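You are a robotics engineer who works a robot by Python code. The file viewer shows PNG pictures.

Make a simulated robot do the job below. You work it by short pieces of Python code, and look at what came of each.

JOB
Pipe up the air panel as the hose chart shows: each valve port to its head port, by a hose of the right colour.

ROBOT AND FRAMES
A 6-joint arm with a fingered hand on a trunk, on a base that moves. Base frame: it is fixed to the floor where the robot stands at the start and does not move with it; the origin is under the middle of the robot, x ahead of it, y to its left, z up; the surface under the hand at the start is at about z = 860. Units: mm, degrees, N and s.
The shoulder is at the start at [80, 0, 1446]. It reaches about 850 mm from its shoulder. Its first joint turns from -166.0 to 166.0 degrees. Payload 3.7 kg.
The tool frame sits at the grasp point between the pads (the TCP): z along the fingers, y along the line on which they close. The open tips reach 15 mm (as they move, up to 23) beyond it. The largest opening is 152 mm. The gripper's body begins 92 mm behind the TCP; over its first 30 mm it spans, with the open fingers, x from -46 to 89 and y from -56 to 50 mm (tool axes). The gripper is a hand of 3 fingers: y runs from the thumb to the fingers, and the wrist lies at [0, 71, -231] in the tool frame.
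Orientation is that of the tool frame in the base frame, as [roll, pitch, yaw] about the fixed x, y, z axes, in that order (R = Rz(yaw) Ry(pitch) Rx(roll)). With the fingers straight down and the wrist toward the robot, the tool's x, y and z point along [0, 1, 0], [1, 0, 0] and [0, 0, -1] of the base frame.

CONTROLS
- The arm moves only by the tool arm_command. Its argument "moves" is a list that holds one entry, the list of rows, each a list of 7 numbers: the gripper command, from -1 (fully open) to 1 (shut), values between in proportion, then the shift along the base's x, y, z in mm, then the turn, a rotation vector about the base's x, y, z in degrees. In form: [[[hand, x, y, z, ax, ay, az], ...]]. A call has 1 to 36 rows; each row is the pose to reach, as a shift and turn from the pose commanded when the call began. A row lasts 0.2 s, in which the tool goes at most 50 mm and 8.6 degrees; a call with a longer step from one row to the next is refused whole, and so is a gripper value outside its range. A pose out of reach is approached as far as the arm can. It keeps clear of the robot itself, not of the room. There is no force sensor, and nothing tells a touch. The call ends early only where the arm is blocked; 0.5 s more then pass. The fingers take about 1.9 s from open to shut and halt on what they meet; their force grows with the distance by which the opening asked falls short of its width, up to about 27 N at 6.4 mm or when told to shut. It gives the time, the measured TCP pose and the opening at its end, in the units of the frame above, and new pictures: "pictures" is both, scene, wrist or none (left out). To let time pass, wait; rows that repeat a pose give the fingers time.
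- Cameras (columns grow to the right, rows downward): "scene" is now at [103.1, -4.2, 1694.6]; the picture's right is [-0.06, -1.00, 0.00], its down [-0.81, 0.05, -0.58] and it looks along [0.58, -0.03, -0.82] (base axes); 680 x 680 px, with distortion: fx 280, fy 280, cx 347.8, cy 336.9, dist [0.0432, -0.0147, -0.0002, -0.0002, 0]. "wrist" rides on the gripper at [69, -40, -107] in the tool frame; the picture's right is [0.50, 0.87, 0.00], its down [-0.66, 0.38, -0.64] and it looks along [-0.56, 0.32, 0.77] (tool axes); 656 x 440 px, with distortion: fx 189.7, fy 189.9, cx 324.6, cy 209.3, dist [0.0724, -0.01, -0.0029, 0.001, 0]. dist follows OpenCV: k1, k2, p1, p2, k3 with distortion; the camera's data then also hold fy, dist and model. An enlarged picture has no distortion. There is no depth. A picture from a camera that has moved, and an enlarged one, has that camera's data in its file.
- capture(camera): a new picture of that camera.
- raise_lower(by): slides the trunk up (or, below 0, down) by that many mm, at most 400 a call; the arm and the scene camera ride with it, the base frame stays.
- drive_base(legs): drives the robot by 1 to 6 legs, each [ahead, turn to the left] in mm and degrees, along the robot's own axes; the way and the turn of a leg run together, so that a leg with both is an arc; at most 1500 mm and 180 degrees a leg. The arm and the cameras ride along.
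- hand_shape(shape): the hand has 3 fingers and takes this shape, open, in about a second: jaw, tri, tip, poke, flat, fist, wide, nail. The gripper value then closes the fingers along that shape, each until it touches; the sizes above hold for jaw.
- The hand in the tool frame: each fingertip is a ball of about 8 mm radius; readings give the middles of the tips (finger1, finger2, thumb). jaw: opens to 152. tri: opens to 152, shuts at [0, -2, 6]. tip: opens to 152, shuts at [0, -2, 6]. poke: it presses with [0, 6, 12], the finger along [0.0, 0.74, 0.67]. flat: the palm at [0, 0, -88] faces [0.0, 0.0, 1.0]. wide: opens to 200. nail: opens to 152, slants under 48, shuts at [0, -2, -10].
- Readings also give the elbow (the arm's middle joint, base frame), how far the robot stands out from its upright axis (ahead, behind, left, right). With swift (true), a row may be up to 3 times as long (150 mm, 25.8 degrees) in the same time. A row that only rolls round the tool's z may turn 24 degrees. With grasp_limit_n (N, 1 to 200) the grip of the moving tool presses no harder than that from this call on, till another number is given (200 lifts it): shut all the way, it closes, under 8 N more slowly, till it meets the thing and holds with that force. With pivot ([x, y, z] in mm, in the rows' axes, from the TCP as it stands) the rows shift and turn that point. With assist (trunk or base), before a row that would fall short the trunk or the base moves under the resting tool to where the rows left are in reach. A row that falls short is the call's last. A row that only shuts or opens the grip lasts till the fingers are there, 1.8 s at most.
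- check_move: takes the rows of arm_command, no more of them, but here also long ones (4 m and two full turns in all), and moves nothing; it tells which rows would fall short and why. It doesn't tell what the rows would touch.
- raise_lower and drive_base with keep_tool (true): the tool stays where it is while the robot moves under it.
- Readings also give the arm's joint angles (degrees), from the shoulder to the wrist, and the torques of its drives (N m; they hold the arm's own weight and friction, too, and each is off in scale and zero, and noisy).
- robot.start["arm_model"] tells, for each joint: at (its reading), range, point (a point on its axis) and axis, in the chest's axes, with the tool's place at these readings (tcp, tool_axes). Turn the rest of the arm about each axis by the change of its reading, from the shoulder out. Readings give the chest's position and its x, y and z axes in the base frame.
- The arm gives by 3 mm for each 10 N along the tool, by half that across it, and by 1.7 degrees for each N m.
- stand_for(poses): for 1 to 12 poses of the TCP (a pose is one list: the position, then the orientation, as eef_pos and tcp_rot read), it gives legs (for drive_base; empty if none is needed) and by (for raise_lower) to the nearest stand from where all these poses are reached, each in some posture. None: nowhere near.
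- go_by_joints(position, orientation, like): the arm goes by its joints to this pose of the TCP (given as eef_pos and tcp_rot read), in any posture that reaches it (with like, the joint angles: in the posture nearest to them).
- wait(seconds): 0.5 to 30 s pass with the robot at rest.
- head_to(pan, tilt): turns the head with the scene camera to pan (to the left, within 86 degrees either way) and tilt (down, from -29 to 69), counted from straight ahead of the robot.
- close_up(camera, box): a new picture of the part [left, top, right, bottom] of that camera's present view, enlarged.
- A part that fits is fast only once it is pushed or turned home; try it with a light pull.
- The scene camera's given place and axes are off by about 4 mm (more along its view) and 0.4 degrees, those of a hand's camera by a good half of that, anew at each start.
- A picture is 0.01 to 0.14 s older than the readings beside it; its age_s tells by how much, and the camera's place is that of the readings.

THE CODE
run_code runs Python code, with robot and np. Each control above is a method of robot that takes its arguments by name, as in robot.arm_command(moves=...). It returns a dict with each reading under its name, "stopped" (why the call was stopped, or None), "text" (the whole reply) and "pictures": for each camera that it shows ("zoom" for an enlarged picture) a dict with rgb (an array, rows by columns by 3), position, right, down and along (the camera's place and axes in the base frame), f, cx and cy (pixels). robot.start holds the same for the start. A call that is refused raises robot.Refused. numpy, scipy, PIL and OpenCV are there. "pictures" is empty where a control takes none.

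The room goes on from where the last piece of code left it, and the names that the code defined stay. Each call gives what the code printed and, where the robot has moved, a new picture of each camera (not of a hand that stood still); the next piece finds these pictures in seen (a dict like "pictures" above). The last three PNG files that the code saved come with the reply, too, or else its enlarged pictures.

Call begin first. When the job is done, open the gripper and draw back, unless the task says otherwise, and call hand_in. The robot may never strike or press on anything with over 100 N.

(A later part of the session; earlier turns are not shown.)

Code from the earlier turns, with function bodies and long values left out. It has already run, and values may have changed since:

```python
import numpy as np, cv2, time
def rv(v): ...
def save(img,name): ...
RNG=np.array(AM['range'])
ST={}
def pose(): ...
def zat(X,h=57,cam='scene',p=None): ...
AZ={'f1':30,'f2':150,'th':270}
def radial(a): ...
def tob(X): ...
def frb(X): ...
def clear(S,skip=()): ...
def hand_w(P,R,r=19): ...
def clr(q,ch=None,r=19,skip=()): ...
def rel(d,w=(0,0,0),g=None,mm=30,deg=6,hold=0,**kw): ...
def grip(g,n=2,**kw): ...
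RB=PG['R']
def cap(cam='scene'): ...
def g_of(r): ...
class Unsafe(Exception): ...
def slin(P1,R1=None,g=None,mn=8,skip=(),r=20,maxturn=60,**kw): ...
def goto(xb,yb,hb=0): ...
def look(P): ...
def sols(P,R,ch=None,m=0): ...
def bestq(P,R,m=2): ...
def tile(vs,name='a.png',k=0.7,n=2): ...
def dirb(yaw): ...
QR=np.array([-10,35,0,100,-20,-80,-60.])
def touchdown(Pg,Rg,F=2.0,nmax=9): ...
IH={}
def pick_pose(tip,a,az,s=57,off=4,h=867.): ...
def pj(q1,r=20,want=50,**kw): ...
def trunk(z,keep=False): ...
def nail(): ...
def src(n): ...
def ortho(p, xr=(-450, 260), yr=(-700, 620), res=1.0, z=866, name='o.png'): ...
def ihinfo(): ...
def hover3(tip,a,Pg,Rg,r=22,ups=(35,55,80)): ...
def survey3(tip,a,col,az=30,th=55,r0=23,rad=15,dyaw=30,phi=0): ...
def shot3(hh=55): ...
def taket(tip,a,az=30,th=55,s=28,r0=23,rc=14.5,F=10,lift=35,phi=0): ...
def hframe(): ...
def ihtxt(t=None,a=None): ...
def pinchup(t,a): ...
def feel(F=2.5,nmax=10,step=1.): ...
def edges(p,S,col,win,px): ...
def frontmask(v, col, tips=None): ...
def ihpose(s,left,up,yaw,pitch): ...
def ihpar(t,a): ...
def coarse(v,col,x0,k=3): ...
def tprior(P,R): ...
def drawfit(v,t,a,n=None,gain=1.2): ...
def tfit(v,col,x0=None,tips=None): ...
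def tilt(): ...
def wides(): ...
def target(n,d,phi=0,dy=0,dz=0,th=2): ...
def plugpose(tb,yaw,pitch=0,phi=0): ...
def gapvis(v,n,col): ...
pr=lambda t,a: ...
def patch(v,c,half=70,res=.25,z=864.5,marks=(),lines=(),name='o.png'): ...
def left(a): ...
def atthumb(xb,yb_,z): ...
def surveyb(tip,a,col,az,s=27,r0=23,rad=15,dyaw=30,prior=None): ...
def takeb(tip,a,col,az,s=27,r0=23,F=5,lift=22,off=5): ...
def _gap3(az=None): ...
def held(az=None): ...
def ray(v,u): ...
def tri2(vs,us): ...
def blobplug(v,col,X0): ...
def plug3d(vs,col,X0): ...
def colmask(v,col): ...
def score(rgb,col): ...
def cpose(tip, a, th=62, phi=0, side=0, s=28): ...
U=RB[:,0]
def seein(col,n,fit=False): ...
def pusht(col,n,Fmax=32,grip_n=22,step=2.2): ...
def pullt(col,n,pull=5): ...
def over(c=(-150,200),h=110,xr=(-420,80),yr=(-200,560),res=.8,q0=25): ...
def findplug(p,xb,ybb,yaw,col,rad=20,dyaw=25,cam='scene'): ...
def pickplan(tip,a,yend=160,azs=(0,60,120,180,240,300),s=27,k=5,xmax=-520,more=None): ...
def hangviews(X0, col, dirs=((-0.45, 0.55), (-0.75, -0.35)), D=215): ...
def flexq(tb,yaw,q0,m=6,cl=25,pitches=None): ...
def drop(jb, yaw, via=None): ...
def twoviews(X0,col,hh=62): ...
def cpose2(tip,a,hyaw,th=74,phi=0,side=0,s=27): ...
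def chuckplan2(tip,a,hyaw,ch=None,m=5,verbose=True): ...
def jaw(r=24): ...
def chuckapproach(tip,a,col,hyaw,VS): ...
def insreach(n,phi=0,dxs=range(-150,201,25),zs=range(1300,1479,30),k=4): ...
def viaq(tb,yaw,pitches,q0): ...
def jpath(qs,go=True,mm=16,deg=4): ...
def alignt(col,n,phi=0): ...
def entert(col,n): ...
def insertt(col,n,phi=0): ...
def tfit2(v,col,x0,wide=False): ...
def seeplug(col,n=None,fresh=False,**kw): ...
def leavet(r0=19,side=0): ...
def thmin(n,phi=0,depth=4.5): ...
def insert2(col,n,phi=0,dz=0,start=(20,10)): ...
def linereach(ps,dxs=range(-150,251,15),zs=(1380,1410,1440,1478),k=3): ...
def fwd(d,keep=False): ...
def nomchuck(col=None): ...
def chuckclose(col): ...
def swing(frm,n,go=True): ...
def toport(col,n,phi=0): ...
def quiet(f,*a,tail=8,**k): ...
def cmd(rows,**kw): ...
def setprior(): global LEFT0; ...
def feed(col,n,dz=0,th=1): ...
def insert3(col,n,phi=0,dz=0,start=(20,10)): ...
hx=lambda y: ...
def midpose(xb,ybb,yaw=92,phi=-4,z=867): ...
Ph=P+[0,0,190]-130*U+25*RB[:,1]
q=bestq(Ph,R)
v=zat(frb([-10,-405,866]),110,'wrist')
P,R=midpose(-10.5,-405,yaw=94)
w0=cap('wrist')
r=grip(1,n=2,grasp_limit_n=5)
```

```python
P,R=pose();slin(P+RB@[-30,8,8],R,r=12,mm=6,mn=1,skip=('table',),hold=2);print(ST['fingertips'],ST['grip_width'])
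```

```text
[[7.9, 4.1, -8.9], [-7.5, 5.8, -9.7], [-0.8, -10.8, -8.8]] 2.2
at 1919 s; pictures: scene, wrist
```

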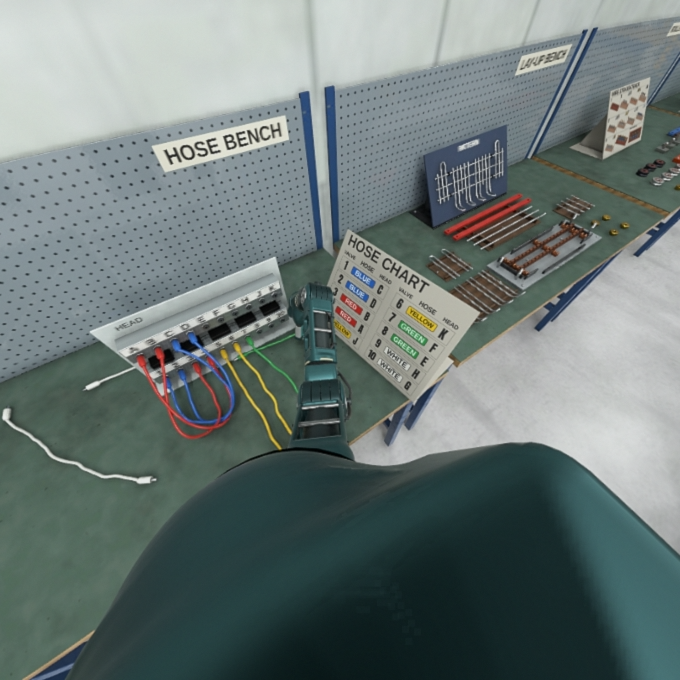

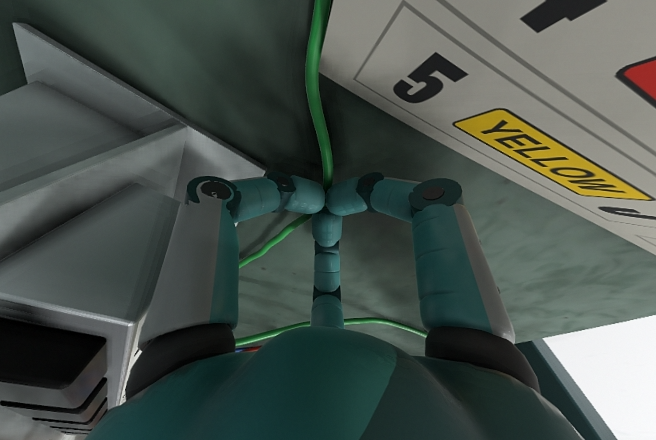

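```python
P,R=pose();slin(P+RB@[-80,22,12],R,r=12,mm=8,mn=1,skip=('table',),hold=2);w0=cap('wrist')
P,R=pose();slin(P+RB@[-80,-3,0],R,r=12,mm=8,mn=1,skip=('table',),hold=2);print(ST['fingertips'],ST['grip_width'],tob(pose()[0]))
save(w0['rgb'],'a.png')
```

```text
[[6.9, 4.1, -9.0], [-7.5, 5.8, -9.7], [-0.8, -10.8, -8.8]] 2.2 [[-203.38 -379.18  887.8 ]]
at 1926 s; pictures: scene, wrist, a.png
```

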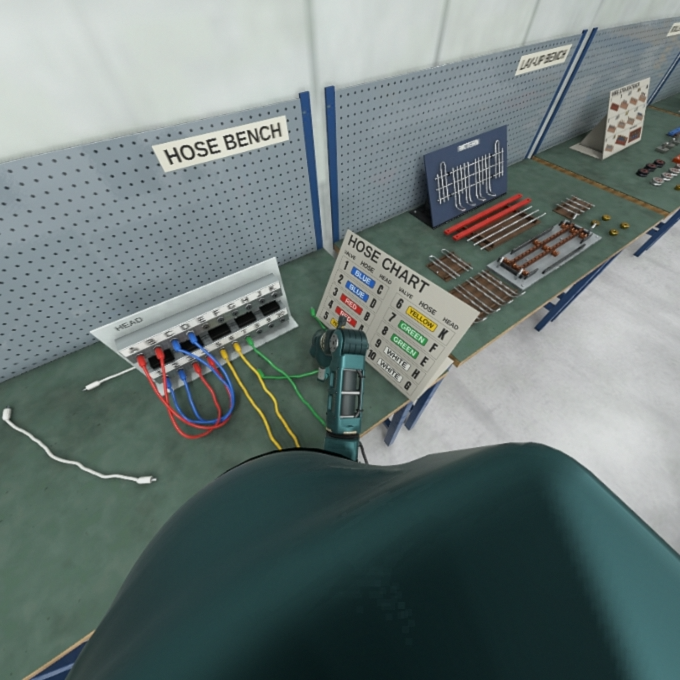

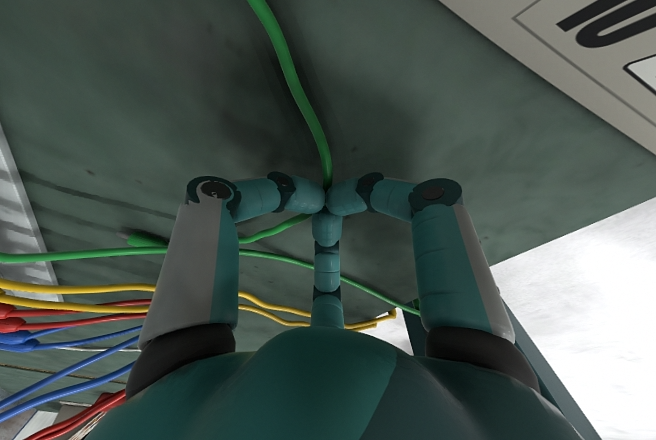

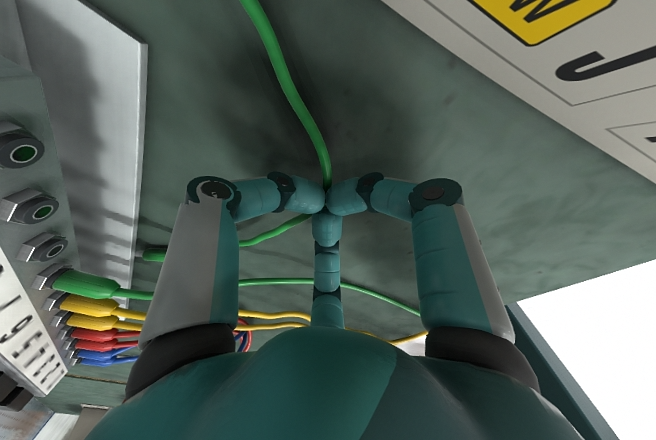

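```python
print(ST['joint angles'],RNG[6])
P,R=pose();slin(P+RB@[-115,-35,0],rv([0,0,-22])@R,r=12,mm=8,mn=1,skip=('table',),hold=2);print(ST['fingertips'],ST['grip_width'],tob(pose()[0]),ST['joint angles'])
z=zat(frb([-170,-350,870]),110,p=cap('scene'));ortho(z,(-430,80),(-560,-140),.7)
```

```text
[38.3, 11.7, 0.0, 107.2, 28.6, -84.5, 142.9] [-172.  172.]
[[6.9, 4.1, -9.0], [-7.5, 5.8, -9.7], [-0.8, -10.8, -8.8]] 2.2 [[-318.96 -413.53  886.4 ]] [53.6, -0.1, 0.0, 122.0, 24.7, -84.7, 149.1]
at 1929 s; pictures: scene, wrist, o.png
```

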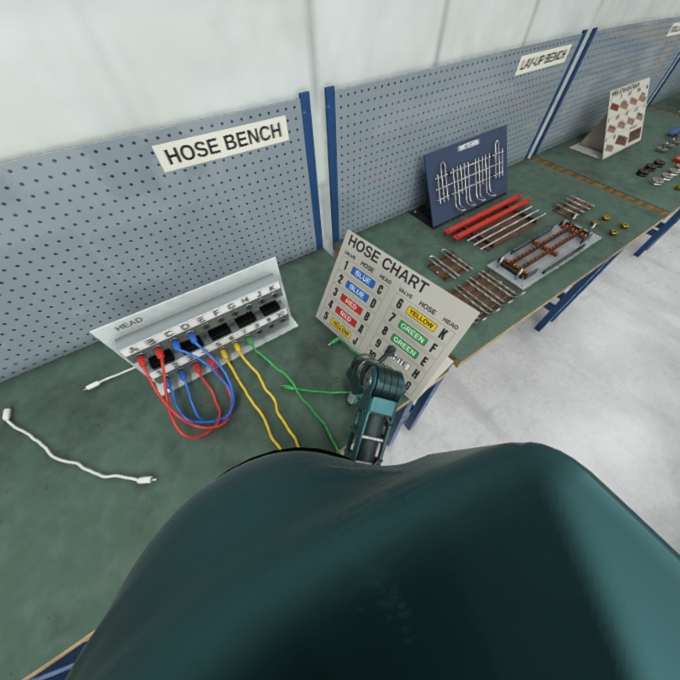

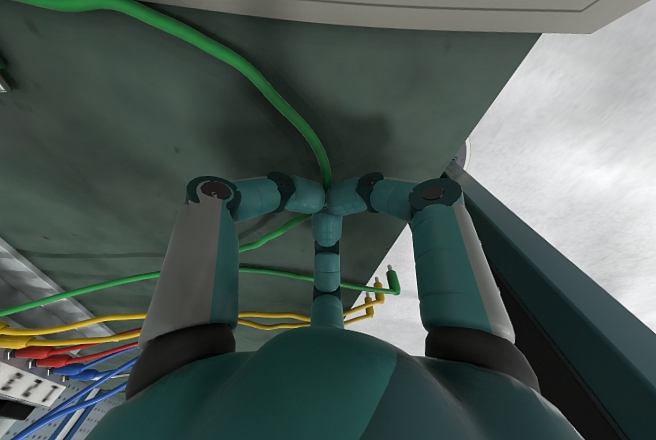

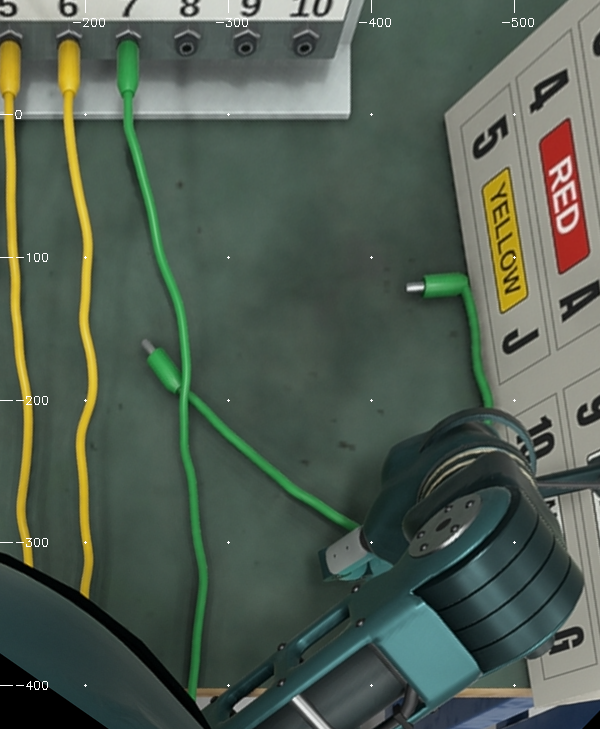

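```python
P,R=pose()
for d,t in (((-30,-28,10),-20),((-30,-20,10),-20),((-30,-15,10),-15)):
    try: slin(P+RB@np.array(d,float),rv([0,0,t])@R,r=12,mm=6,mn=6,skip=('table',),hold=2);break
    except Unsafe as e: print(e)
print(tob(pose()[0]),ST['joint angles'])
z=zat(frb([-170,-350,870]),110,p=cap('scene'));ortho(z,(-430,80),(-560,-140),.7)
```

```text
[[-347.25 -440.16  896.2 ]] [56.6, -0.6, 0.0, 124.9, 13.9, -82.2, 163.5]
at 1931 s; pictures: scene, wrist, o.png
```

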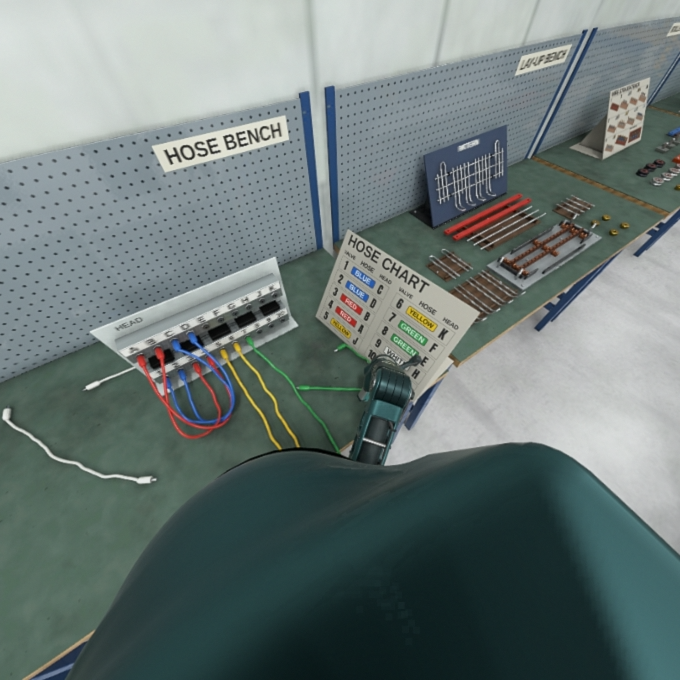

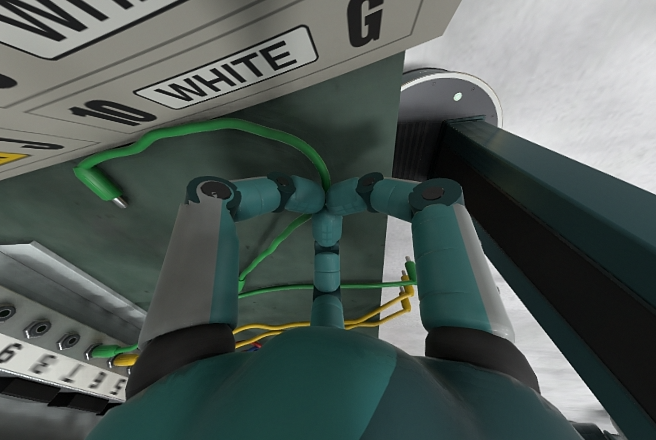

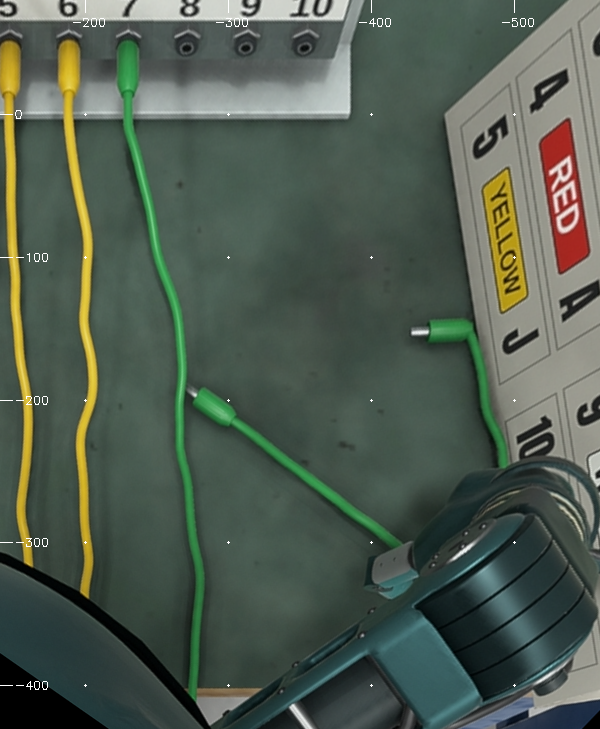

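```python
P,R=pose();slin(P+RB@[0,0,-27],R,r=12,mm=6,mn=2,skip=('table',),hold=1)
grip(g_of(19),n=3,grasp_limit_n=200)
P,R=pose();slin(P+RB@[0,8,60],R,r=19,mm=8,mn=-2,skip=('table',),hold=2)
P,R=pose();slin(P+RB@[30,40,90],R,r=19,mm=20,mn=2,hold=2)
z=zat(frb([-170,-350,870]),110,p=cap('scene'));ortho(z,(-430,80),(-560,-140),.7)
```

```text
Traceback (most recent call last):
  File "code264", line 4, in <module>
    P,R=pose();slin(P+RB@[30,40,90],R,r=19,mm=20,mn=2,hold=2)
               ~~~~^^^^^^^^^^^^^^^^^^^^^^^^^^^^^^^^^^^^^^^^^^
Unsafe: lin [  44.5    13.11    0.    143.2     5.76 -112.25  176.39] err 21.9 clear (np.float64(86.0), 'chart') dj 6
at 1936 s; pictures: scene, wrist
```

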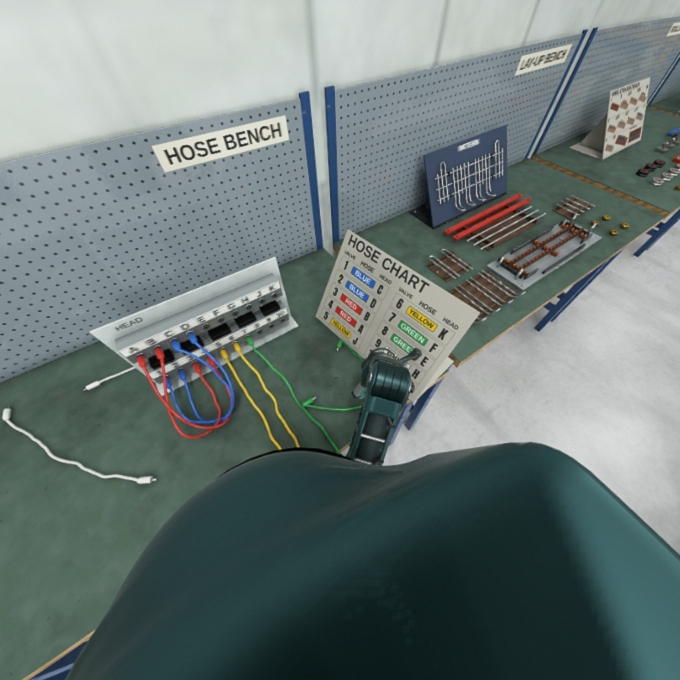

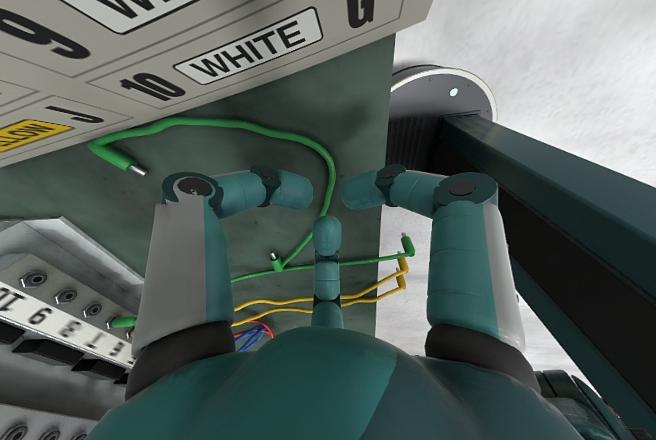

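```python
z=zat(frb([-220,-370,870]),70,p=cap('scene'));ortho(z,(-400,-80),(-520,-220),.45)
```

```text
at 1936 s; pictures: o.png
```

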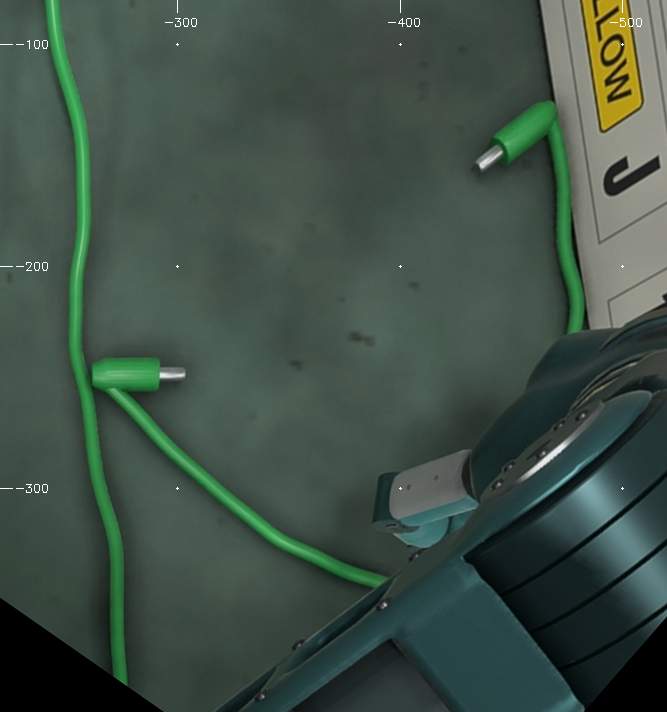

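```python
trunk(1478);fwd(-165);pj(QR,r=20);jaw();nomchuck('green');print(IH)
o=insreach('F')
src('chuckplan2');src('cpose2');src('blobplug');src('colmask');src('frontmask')
q=QR.copy();q[0]=-40;pj(q,r=24);look(frb([-430,-260,830]))
z=zat(frb([-430,-240,830]),40,p=cap('scene'));save(z['rgb'],'a.png')
```

```text
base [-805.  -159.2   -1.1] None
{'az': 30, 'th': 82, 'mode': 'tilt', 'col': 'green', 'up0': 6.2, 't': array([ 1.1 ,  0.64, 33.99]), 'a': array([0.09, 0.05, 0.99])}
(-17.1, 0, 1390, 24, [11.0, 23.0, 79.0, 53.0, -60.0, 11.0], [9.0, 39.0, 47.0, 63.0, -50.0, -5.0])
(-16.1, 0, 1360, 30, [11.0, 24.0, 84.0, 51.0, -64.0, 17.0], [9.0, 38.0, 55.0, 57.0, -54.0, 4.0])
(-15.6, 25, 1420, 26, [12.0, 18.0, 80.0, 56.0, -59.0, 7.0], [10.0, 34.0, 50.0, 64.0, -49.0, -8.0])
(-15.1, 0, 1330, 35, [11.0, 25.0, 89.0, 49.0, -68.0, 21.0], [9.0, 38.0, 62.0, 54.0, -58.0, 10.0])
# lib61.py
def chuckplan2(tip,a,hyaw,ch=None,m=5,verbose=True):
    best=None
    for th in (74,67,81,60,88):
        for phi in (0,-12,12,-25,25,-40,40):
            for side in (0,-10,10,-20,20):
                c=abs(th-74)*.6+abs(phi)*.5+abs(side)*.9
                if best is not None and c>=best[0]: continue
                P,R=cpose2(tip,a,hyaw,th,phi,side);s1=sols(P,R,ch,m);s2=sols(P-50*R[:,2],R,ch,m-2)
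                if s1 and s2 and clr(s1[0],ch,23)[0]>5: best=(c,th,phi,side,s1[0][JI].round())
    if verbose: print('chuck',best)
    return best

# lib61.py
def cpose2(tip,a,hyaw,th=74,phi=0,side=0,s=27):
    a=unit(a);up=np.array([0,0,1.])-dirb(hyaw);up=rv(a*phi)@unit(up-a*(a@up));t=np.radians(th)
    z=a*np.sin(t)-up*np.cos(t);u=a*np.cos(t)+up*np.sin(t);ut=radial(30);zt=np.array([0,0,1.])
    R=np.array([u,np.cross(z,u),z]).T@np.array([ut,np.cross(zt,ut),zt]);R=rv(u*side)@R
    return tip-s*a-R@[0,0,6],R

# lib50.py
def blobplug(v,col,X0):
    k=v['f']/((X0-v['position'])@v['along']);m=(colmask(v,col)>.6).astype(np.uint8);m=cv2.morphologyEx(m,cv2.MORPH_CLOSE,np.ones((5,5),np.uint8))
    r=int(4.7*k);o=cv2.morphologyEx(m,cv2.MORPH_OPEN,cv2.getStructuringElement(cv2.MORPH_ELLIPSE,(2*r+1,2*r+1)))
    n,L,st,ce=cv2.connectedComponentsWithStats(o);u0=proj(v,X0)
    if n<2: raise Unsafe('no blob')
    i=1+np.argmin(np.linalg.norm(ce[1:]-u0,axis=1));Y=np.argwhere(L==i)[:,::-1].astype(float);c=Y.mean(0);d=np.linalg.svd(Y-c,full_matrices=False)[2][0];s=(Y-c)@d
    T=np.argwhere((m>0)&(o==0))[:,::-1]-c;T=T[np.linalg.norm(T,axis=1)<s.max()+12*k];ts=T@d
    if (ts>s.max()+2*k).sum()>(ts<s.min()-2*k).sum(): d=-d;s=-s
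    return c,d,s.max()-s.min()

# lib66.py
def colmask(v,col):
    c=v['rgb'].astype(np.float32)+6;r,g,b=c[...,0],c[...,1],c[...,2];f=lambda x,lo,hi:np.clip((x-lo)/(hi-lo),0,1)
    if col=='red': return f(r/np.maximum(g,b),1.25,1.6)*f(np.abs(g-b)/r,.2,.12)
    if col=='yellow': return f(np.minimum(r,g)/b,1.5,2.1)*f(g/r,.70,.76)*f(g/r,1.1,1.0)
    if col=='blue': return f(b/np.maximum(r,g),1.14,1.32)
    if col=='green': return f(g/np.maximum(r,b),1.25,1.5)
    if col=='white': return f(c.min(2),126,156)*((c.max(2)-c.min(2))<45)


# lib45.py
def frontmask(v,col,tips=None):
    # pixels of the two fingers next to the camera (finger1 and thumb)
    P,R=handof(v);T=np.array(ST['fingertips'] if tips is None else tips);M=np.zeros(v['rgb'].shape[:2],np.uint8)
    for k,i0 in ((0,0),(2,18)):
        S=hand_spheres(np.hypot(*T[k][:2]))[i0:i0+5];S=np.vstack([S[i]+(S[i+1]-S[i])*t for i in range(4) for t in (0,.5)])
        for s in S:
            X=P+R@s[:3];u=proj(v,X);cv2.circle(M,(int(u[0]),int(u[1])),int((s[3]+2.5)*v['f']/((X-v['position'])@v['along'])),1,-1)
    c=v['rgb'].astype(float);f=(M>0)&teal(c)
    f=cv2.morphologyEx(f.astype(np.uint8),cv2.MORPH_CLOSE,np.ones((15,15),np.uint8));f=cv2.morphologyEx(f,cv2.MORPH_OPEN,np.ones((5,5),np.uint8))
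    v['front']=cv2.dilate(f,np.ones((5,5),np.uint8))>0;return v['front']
at 1959 s; pictures: scene, wrist, a.png
```

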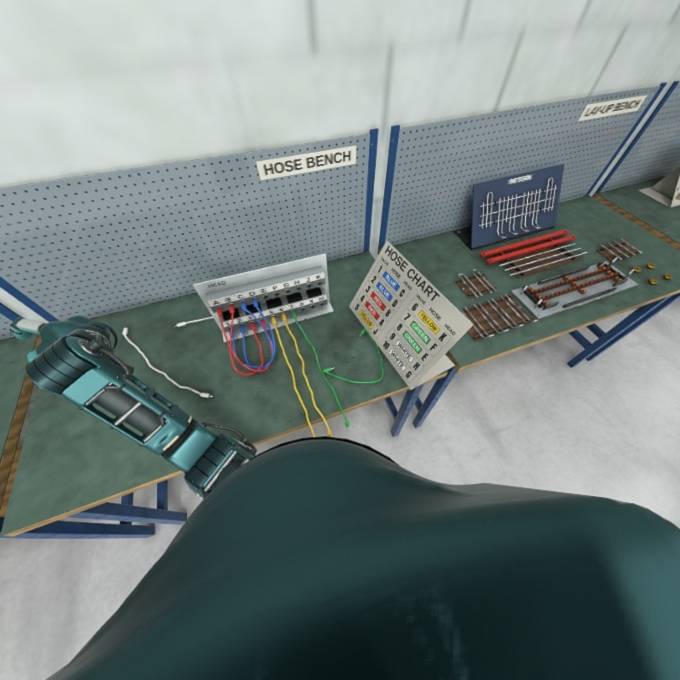

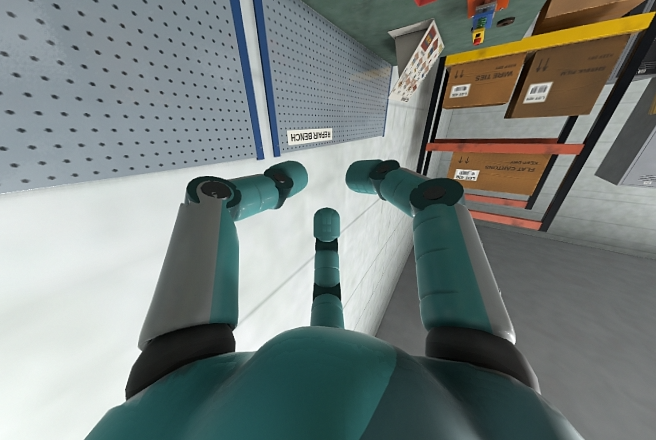

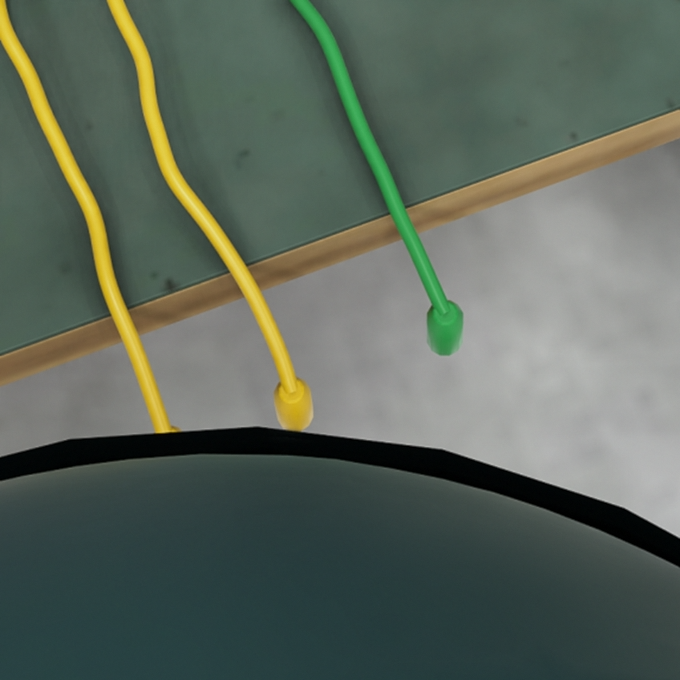

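```python
def raypt(v,u,z):
    d=v['along']+v['right']*(u[0]-v['cx'])/v['f']+v['down']*(u[1]-v['cy'])/v['f'];return v['position']+d*(z-v['position'][2])/d[2]
X0=raypt(z,(445,328),838);print(tob(X0))
def hangview(X0,col,hyaw=0,up=75):
    dn=np.array([0,0,-1.]);b=chuckplan2(X0+24*dn,dn,hyaw);Pg,Rg=cpose2(X0+24*dn,dn,hyaw,*b[1:4]);Ph=Pg-up*Rg[:,2]
    pj(bestq(Ph,Rg),r=28,want=30,g=g_of(28));rel([0,0,0],hold=2)
    VS=twoviews(X0,col);return plug3d(VS,col,X0)
tip,a=hangview(X0,'green')
```

```text
[[-442.03 -279.43  838.  ]]
chuck (0.0, 74, 0, 0, array([  17.,  -16.,   96.,  -35.,  -39., -114.]))
plug [-441.4  -278.04  819.9 ] yaw 33 pitch -88 rear [-442.73 -278.92  861.87] [(10, 70, 89), (0, 9, 32)]
Traceback (most recent call last):
  File "code268", line 8, in <module>
    tip,a=hangview(X0,'green')
          ~~~~~~~~^^^^^^^^^^^^
  File "code268", line 7, in hangview
    VS=twoviews(X0,col);return plug3d(VS,col,X0)
                               ~~~~~~^^^^^^^^^^^
Unsafe: poor fit
at 1968 s; pictures: scene, wrist, b.png
```

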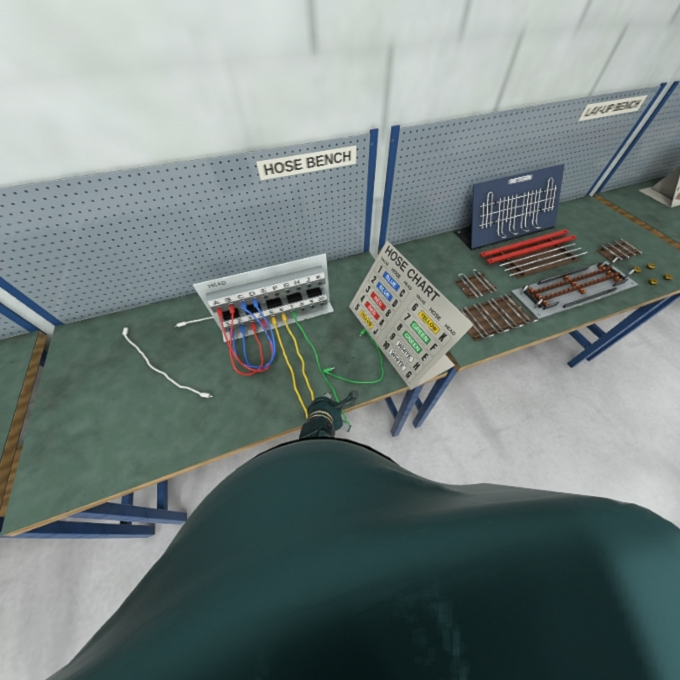

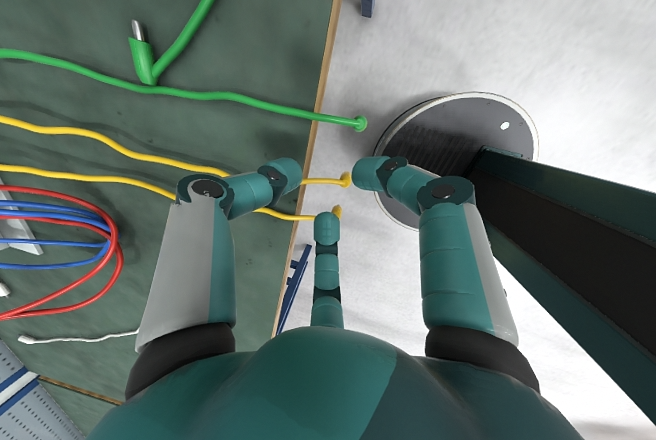

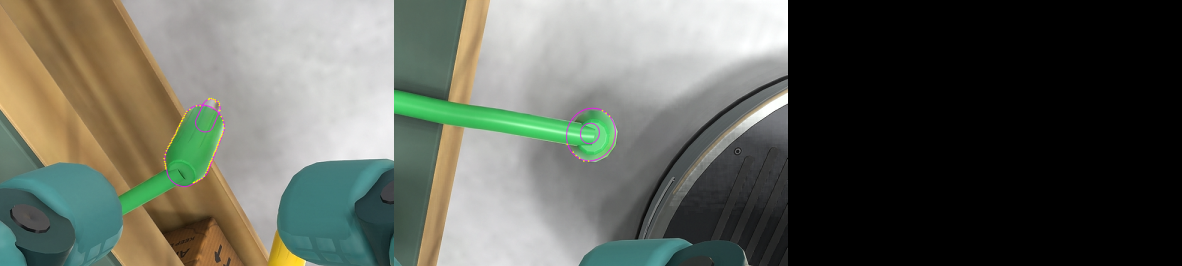

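```python
tip,a=frb([-442.8,-278.5,819]),np.array([0,0,-1.])
t,a_=chuckapproach(tip,a,'green',0,None)
```

```text
chuck (0.0, 74, 0, 0, array([  17.,  -16.,   97.,  -35.,  -40., -114.]))
hover fit [ 2.5  0.7 -2.7] [(13, 70, 93)]
in fingers s 27.9 left -0.4 up 8.4 yaw -1.5 pitch 1.3 [(21, 70, 97)] off [ 0.3  0.6 -1.2]
at 1974 s; pictures: scene, wrist, a.png
```

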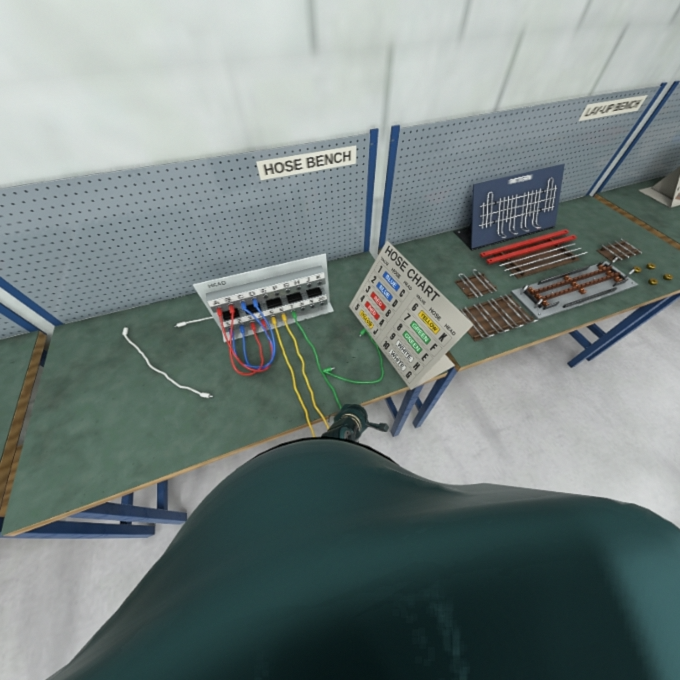

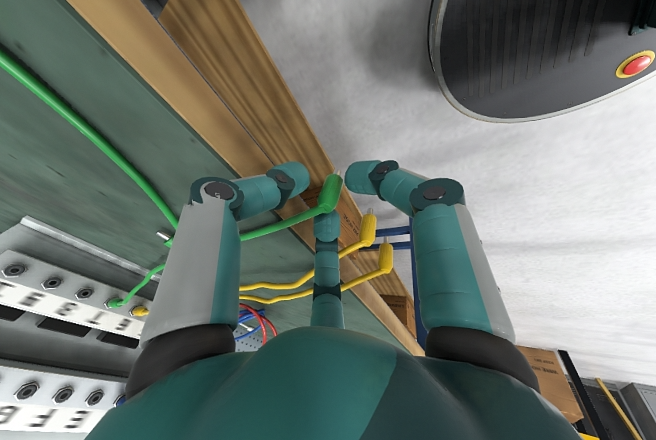

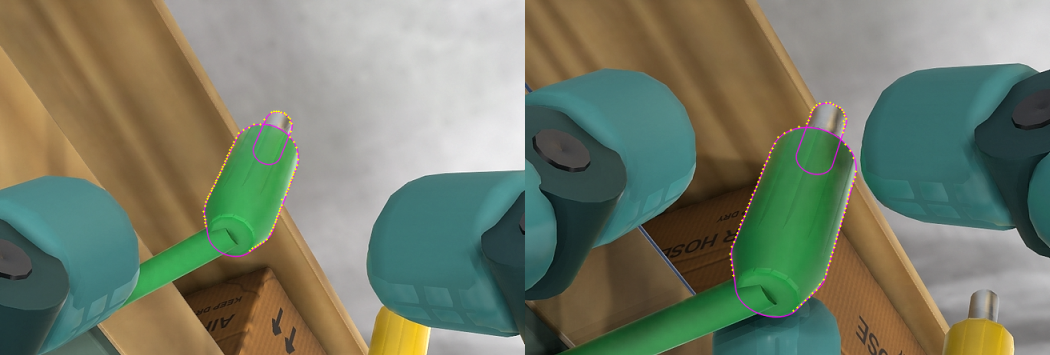

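```python
chuckclose('green')
quiet(swing,'7','F')
toport('green','F')
```

```text
[[12.0, 7.2, 5.8], [-10.7, 6.2, 4.9], [0.3, -11.6, 4.0]] 10.5
ih s 27.1 left -0.8 up 7.0 yaw -0.5 pitch -0.4(15, 20)
[  16.   14.    0.   92.  -31. -108. -109.] -68 -15
[  29.   28.    0.   70.   -2. -106. -131.] -40 -45
[  39.   35.    0.   51.   22. -108. -109.] -15 -45
[  40.   24.    0.   50.   63. -105.  -65.] 15 -15
clear 42.9 len/az/off [(401, 192, 100), (393, 181, 95), (386, 171, 92), (378, 162, 91), (370, 166, 90), (363, 171, 90), (357, 176, 90), (353, 183, 92)
  via ([-175, np.float64(-179.9978647826701), 1088], 8) pitch 15 roll 0 [ 21.   4.   0.  82.  78. -65. -27.]
  clear 132.3 133.6 yaw change -37
(-17.1, 0, 1390, 24, [11.0, 24.0, 79.0, 52.0, -62.0, 13.0], [9.0, 40.0, 46.0, 61.0, -51.0, -3.0])
(-20.0, 0, 1390, 24, [11.0, 24.0, 79.0, 52.0, -62.0, 13.0], [9.0, 40.0, 46.0, 61.0, -51.0, -3.0])
  pose [ 13.  19.   0.  93.  50. -69.  19.]
  pose [ 12.  24.   0.  80.  52. -63.  13.]
  clear 163.0 64.9 yaw change -8
ih s 27.1 left -0.8 up 7.0 yaw 0.8 pitch -4.4(17, 16) e [-48.1   1.2  20.8] yaw 1.2 pitch -4.0 cam 11
at 2003 s; pictures: scene, wrist, b.png
```

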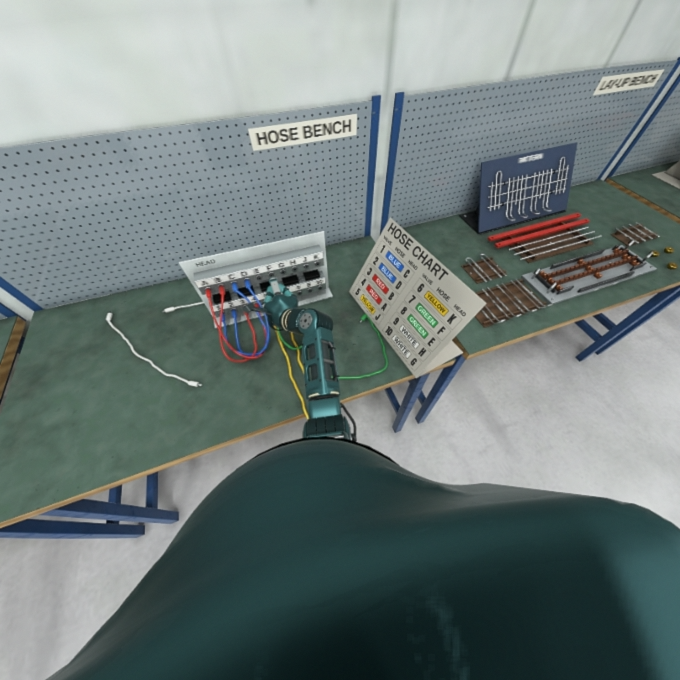

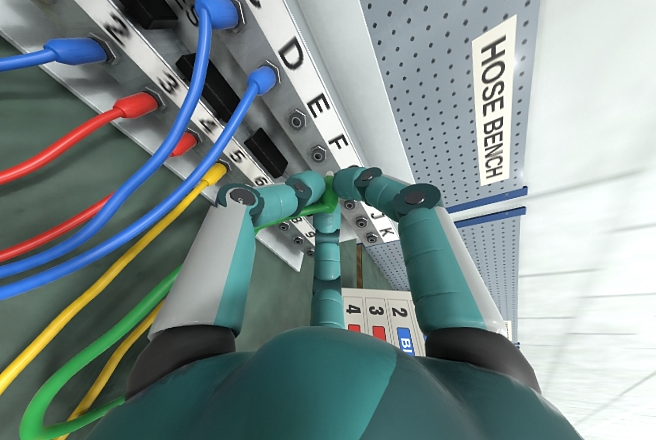

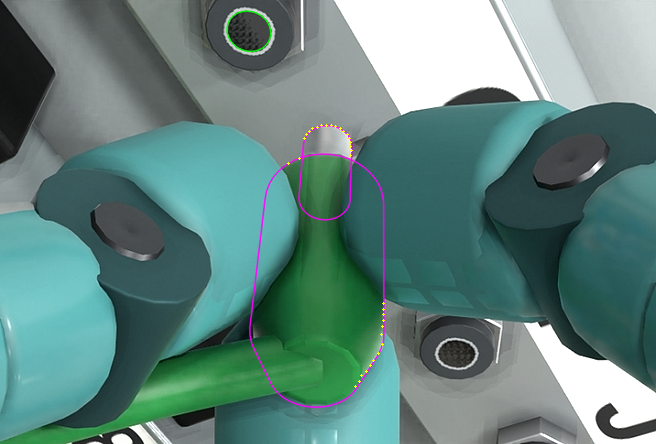

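```python
setprior()
ok=quiet(insertt,'green','F')
```

```text
prior -0.5 7.2
ih s 26.9 left -0.5 up 7.1 yaw 0.5 pitch -4.8(18, 15) e [-16.    0.1   2.8] yaw 0.1 pitch 0.2 cam 11
spread [0.1 0.  0.  0.1 0.4]
...
  e [ 6.9  0.  -0.1] yp -0.4 0.5 exp 4.8 gap [5.9 5.9 5.7 5.5 5.1] F [-9.4 -0.2  0.8] cam 10
  e [ 7.8 -0.1 -0.2] yp -0.4 0.5 exp 3.9 gap [5.5 5.1 4.9 4.9 4.6] F [-10.3   0.4   1.2] cam 11
  e [ 8.6  0.1 -0.1] yp -0.4 0.4 exp 3.1 gap [4.4 4.4 4.1 4.2 4.1] F [-12.5   0.2   0.8] cam 11
  e [12.3  0.2  0.2] yp -0.3 0.4 exp -0.6 gap [ 0.5  0.1 -0.4] F [-12.5   0.1   0.1] cam 11
  e [12.5  0.3  0.2] yp -0.3 0.3 exp -0.8 gap [ 0.3 -0.  -0.1] F [-13.    0.5   0.2] cam 11
home
  e [11.2 -0.   0.5] yp -0.5 0.4 exp 0.5 gap [ 0.6  0.3 -0.1 -0.1] F [ 8.5  0.5 -0.4] cam 10
SEATED F
at 2022 s; pictures: scene, wrist, a.png
```

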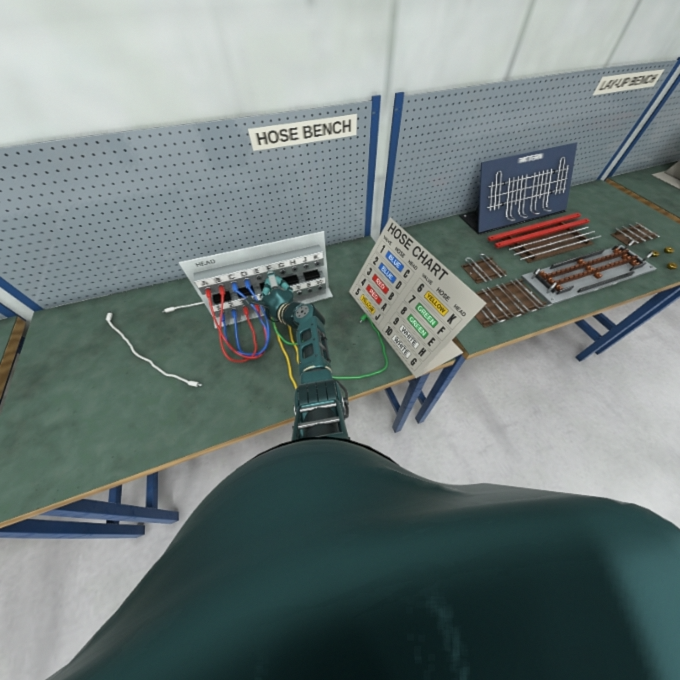

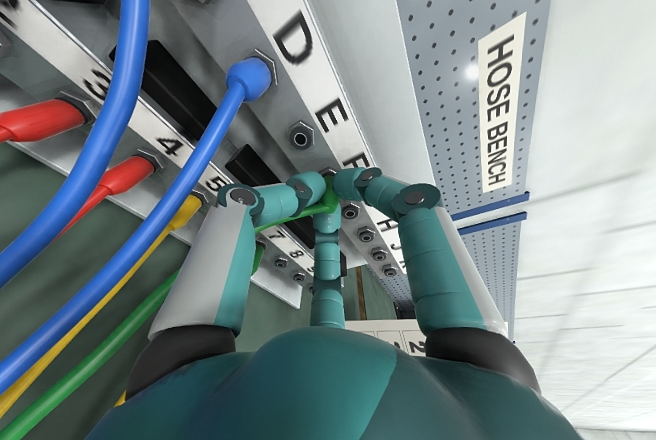

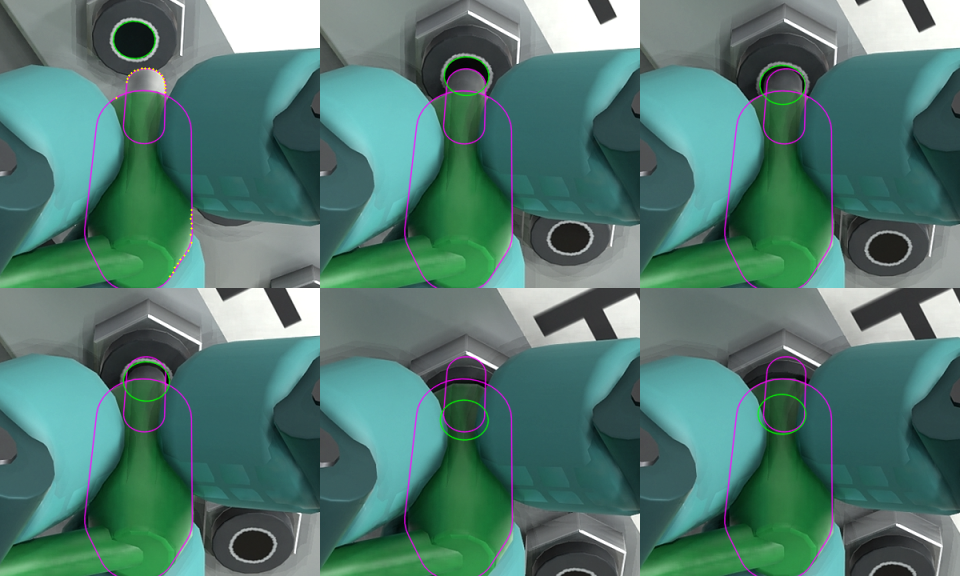

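```python
leavet()
trunk(1478);q=QR.copy();q[0]=-40;pj(q,r=19)
look(frb([-220,-330,870]));z=zat(frb([-200,-330,870]),95,p=cap('scene'));ortho(z,(-460,120),(-560,-80),.7)
```

```text
at 2037 s; pictures: scene, wrist, o.png
```

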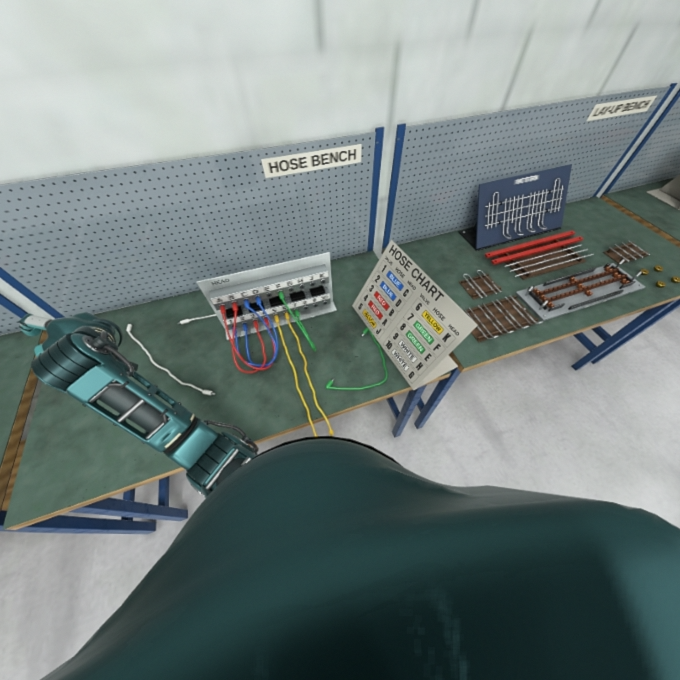

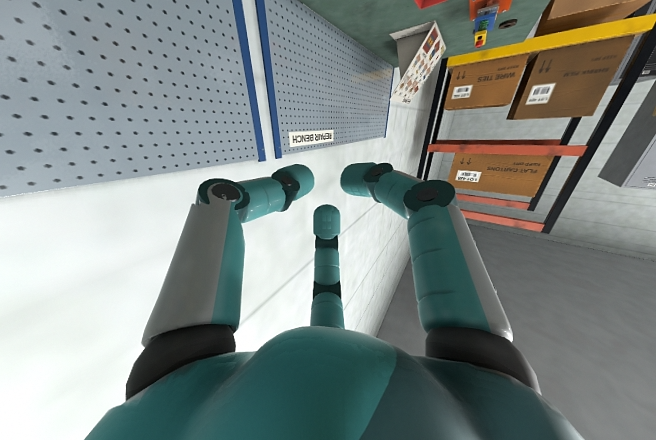

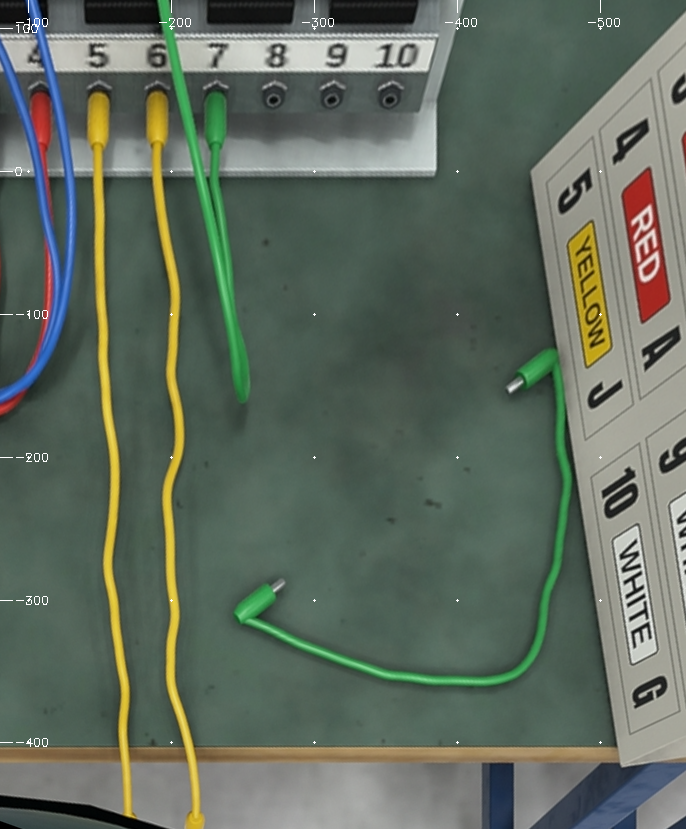

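```python
IH.clear()
tip,a=findplug(cap('scene'),-286,-279,-51,'green')
for az in (0,60,120,180,240,300):
    P,R=pick_pose(tip,a,az,27,off=5);rear=tip-42*a;a2=dirb(62);P2,R2=pick_pose(rear+42*a2,a2,az,27,off=5)
    s=sols(P,R,m=5);s2=sols(P2,R2,m=5)
    hs=np.array([frb([-313-42*t,-246-104*t,866]) for t in np.linspace(.1,.8,12)])
    d=min(np.linalg.norm((P+R@(radial(k)*23)-hs)[:,:2],axis=1).min() for k in AZ.values())
    print(az,round(d),[q.round() for q in s[:1]],[q.round() for q in s2[:1]])
```

```text
green [-285.99 -280.07  867.  ] -52 0.73
0 11 [array([ 21.,  17.,   0.,  65.,  38., -65., 109.])] []
60 6 [array([ 20.,  40.,   0.,  24.,  34., -87.,  52.])] []
120 11 [] [array([ -0.,  24.,   0.,  54., -41., -79., -85.])]
180 6 [] [array([   5.,   10.,    0.,   75.,  -18.,  -49., -151.])]
240 11 [array([  4.,  21.,   0.,  59., -41., -74., -93.])] [array([ 17.,  16.,   0.,  68.,  35., -60., 119.])]
300 6 [array([  10.,   13.,    0.,   72.,  -10.,  -45., -165.])] [array([ 18.,  30.,   0.,  44.,  37., -91.,  64.])]
at 2037 s; pictures: 3312_zoom.png
```

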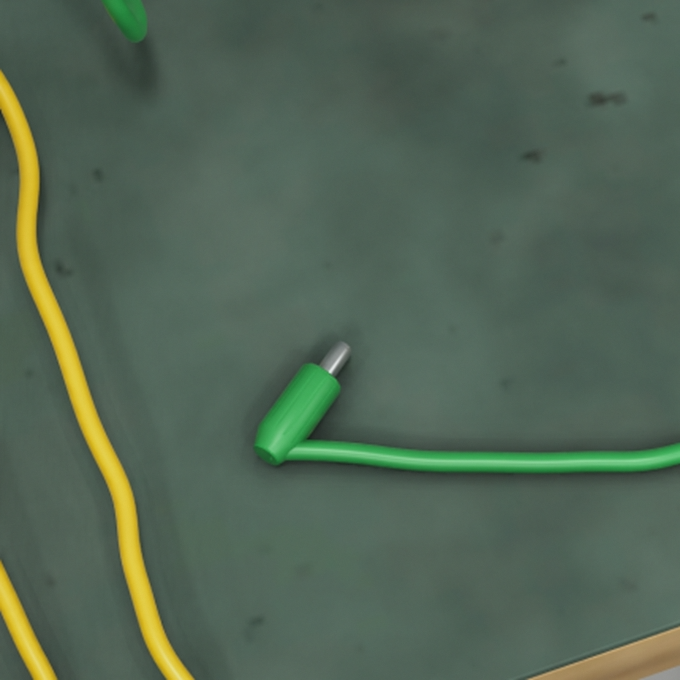

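```python
rear=tip-38*a
def rp(yaw,az,sh=(0,0)):
    a2=dirb(yaw);return pick_pose(rear+RB@[sh[0],sh[1],0]+38*a2,a2,az,27,off=5)
for az in (0,60,120):
    print(az);linereach([rp(y,az) for y in (-52,5,62)],k=2)
```

```text
0
(np.float64(-7.8), 45, 1478, 10, [[23.0, 10.0, 75.0, 38.0, -68.0, 108.0], [22.0, 25.0, 52.0, 35.0, -96.0, 60.0], [13.0, 37.0, 30.0, 9.0, -105.0, 13.0]])
(np.float64(-3.8), 15, 1440, 5, [[21.0, 14.0, 78.0, 36.0, -73.0, 114.0], [20.0, 29.0, 54.0, 36.0, -100.0, 65.0], [13.0, 41.0, 30.0, 10.0, -110.0, 14.0]])
60
(np.float64(-6.7), 45, 1478, 9, [[22.0, 26.0, 50.0, 34.0, -98.0, 57.0], [13.0, 38.0, 27.0, 7.0, -104.0, 10.0], [4.0, 28.0, 46.0, -24.0, -106.0, -37.0]])
(np.float64(-2.6), 15, 1440, 4, [[20.0, 29.0, 52.0, 35.0, -102.0, 62.0], [12.0, 42.0, 28.0, 8.0, -109.0, 12.0], [4.0, 32.0, 47.0, -24.0, -111.0, -39.0]])
120
(np.float64(-6.9), 45, 1478, 9, [[15.0, 36.0, 30.0, 4.0, -106.0, 6.0], [6.0, 31.0, 41.0, -26.0, -102.0, -40.0], [0.0, 15.0, 67.0, -40.0, -82.0, -88.0]])
(np.float64(-2.6), 15, 1440, 4, [[14.0, 41.0, 31.0, 5.0, -111.0, 7.0], [5.0, 35.0, 41.0, -26.0, -107.0, -42.0], [0.0, 20.0, 69.0, -40.0, -86.0, -92.0]])
at 2037 s; pictures: none, as the robot has not moved
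```

```python
pj(QR,r=19);nail();fwd(48)
tip,a=surveyb(tip,a,'green',120,s=25,r0=21)
```

```text
base [-756.6 -158.3   -1. ] None
grasp q [  16.   33.    0.   39.    4. -111.    5.]
plug [ 480.36 -310.3   866.72] b [-286.67 -279.73  866.72] yaw -59.0 [(25, 55, 104)] 0.71
at 2050 s; pictures: scene, wrist, o.png
```

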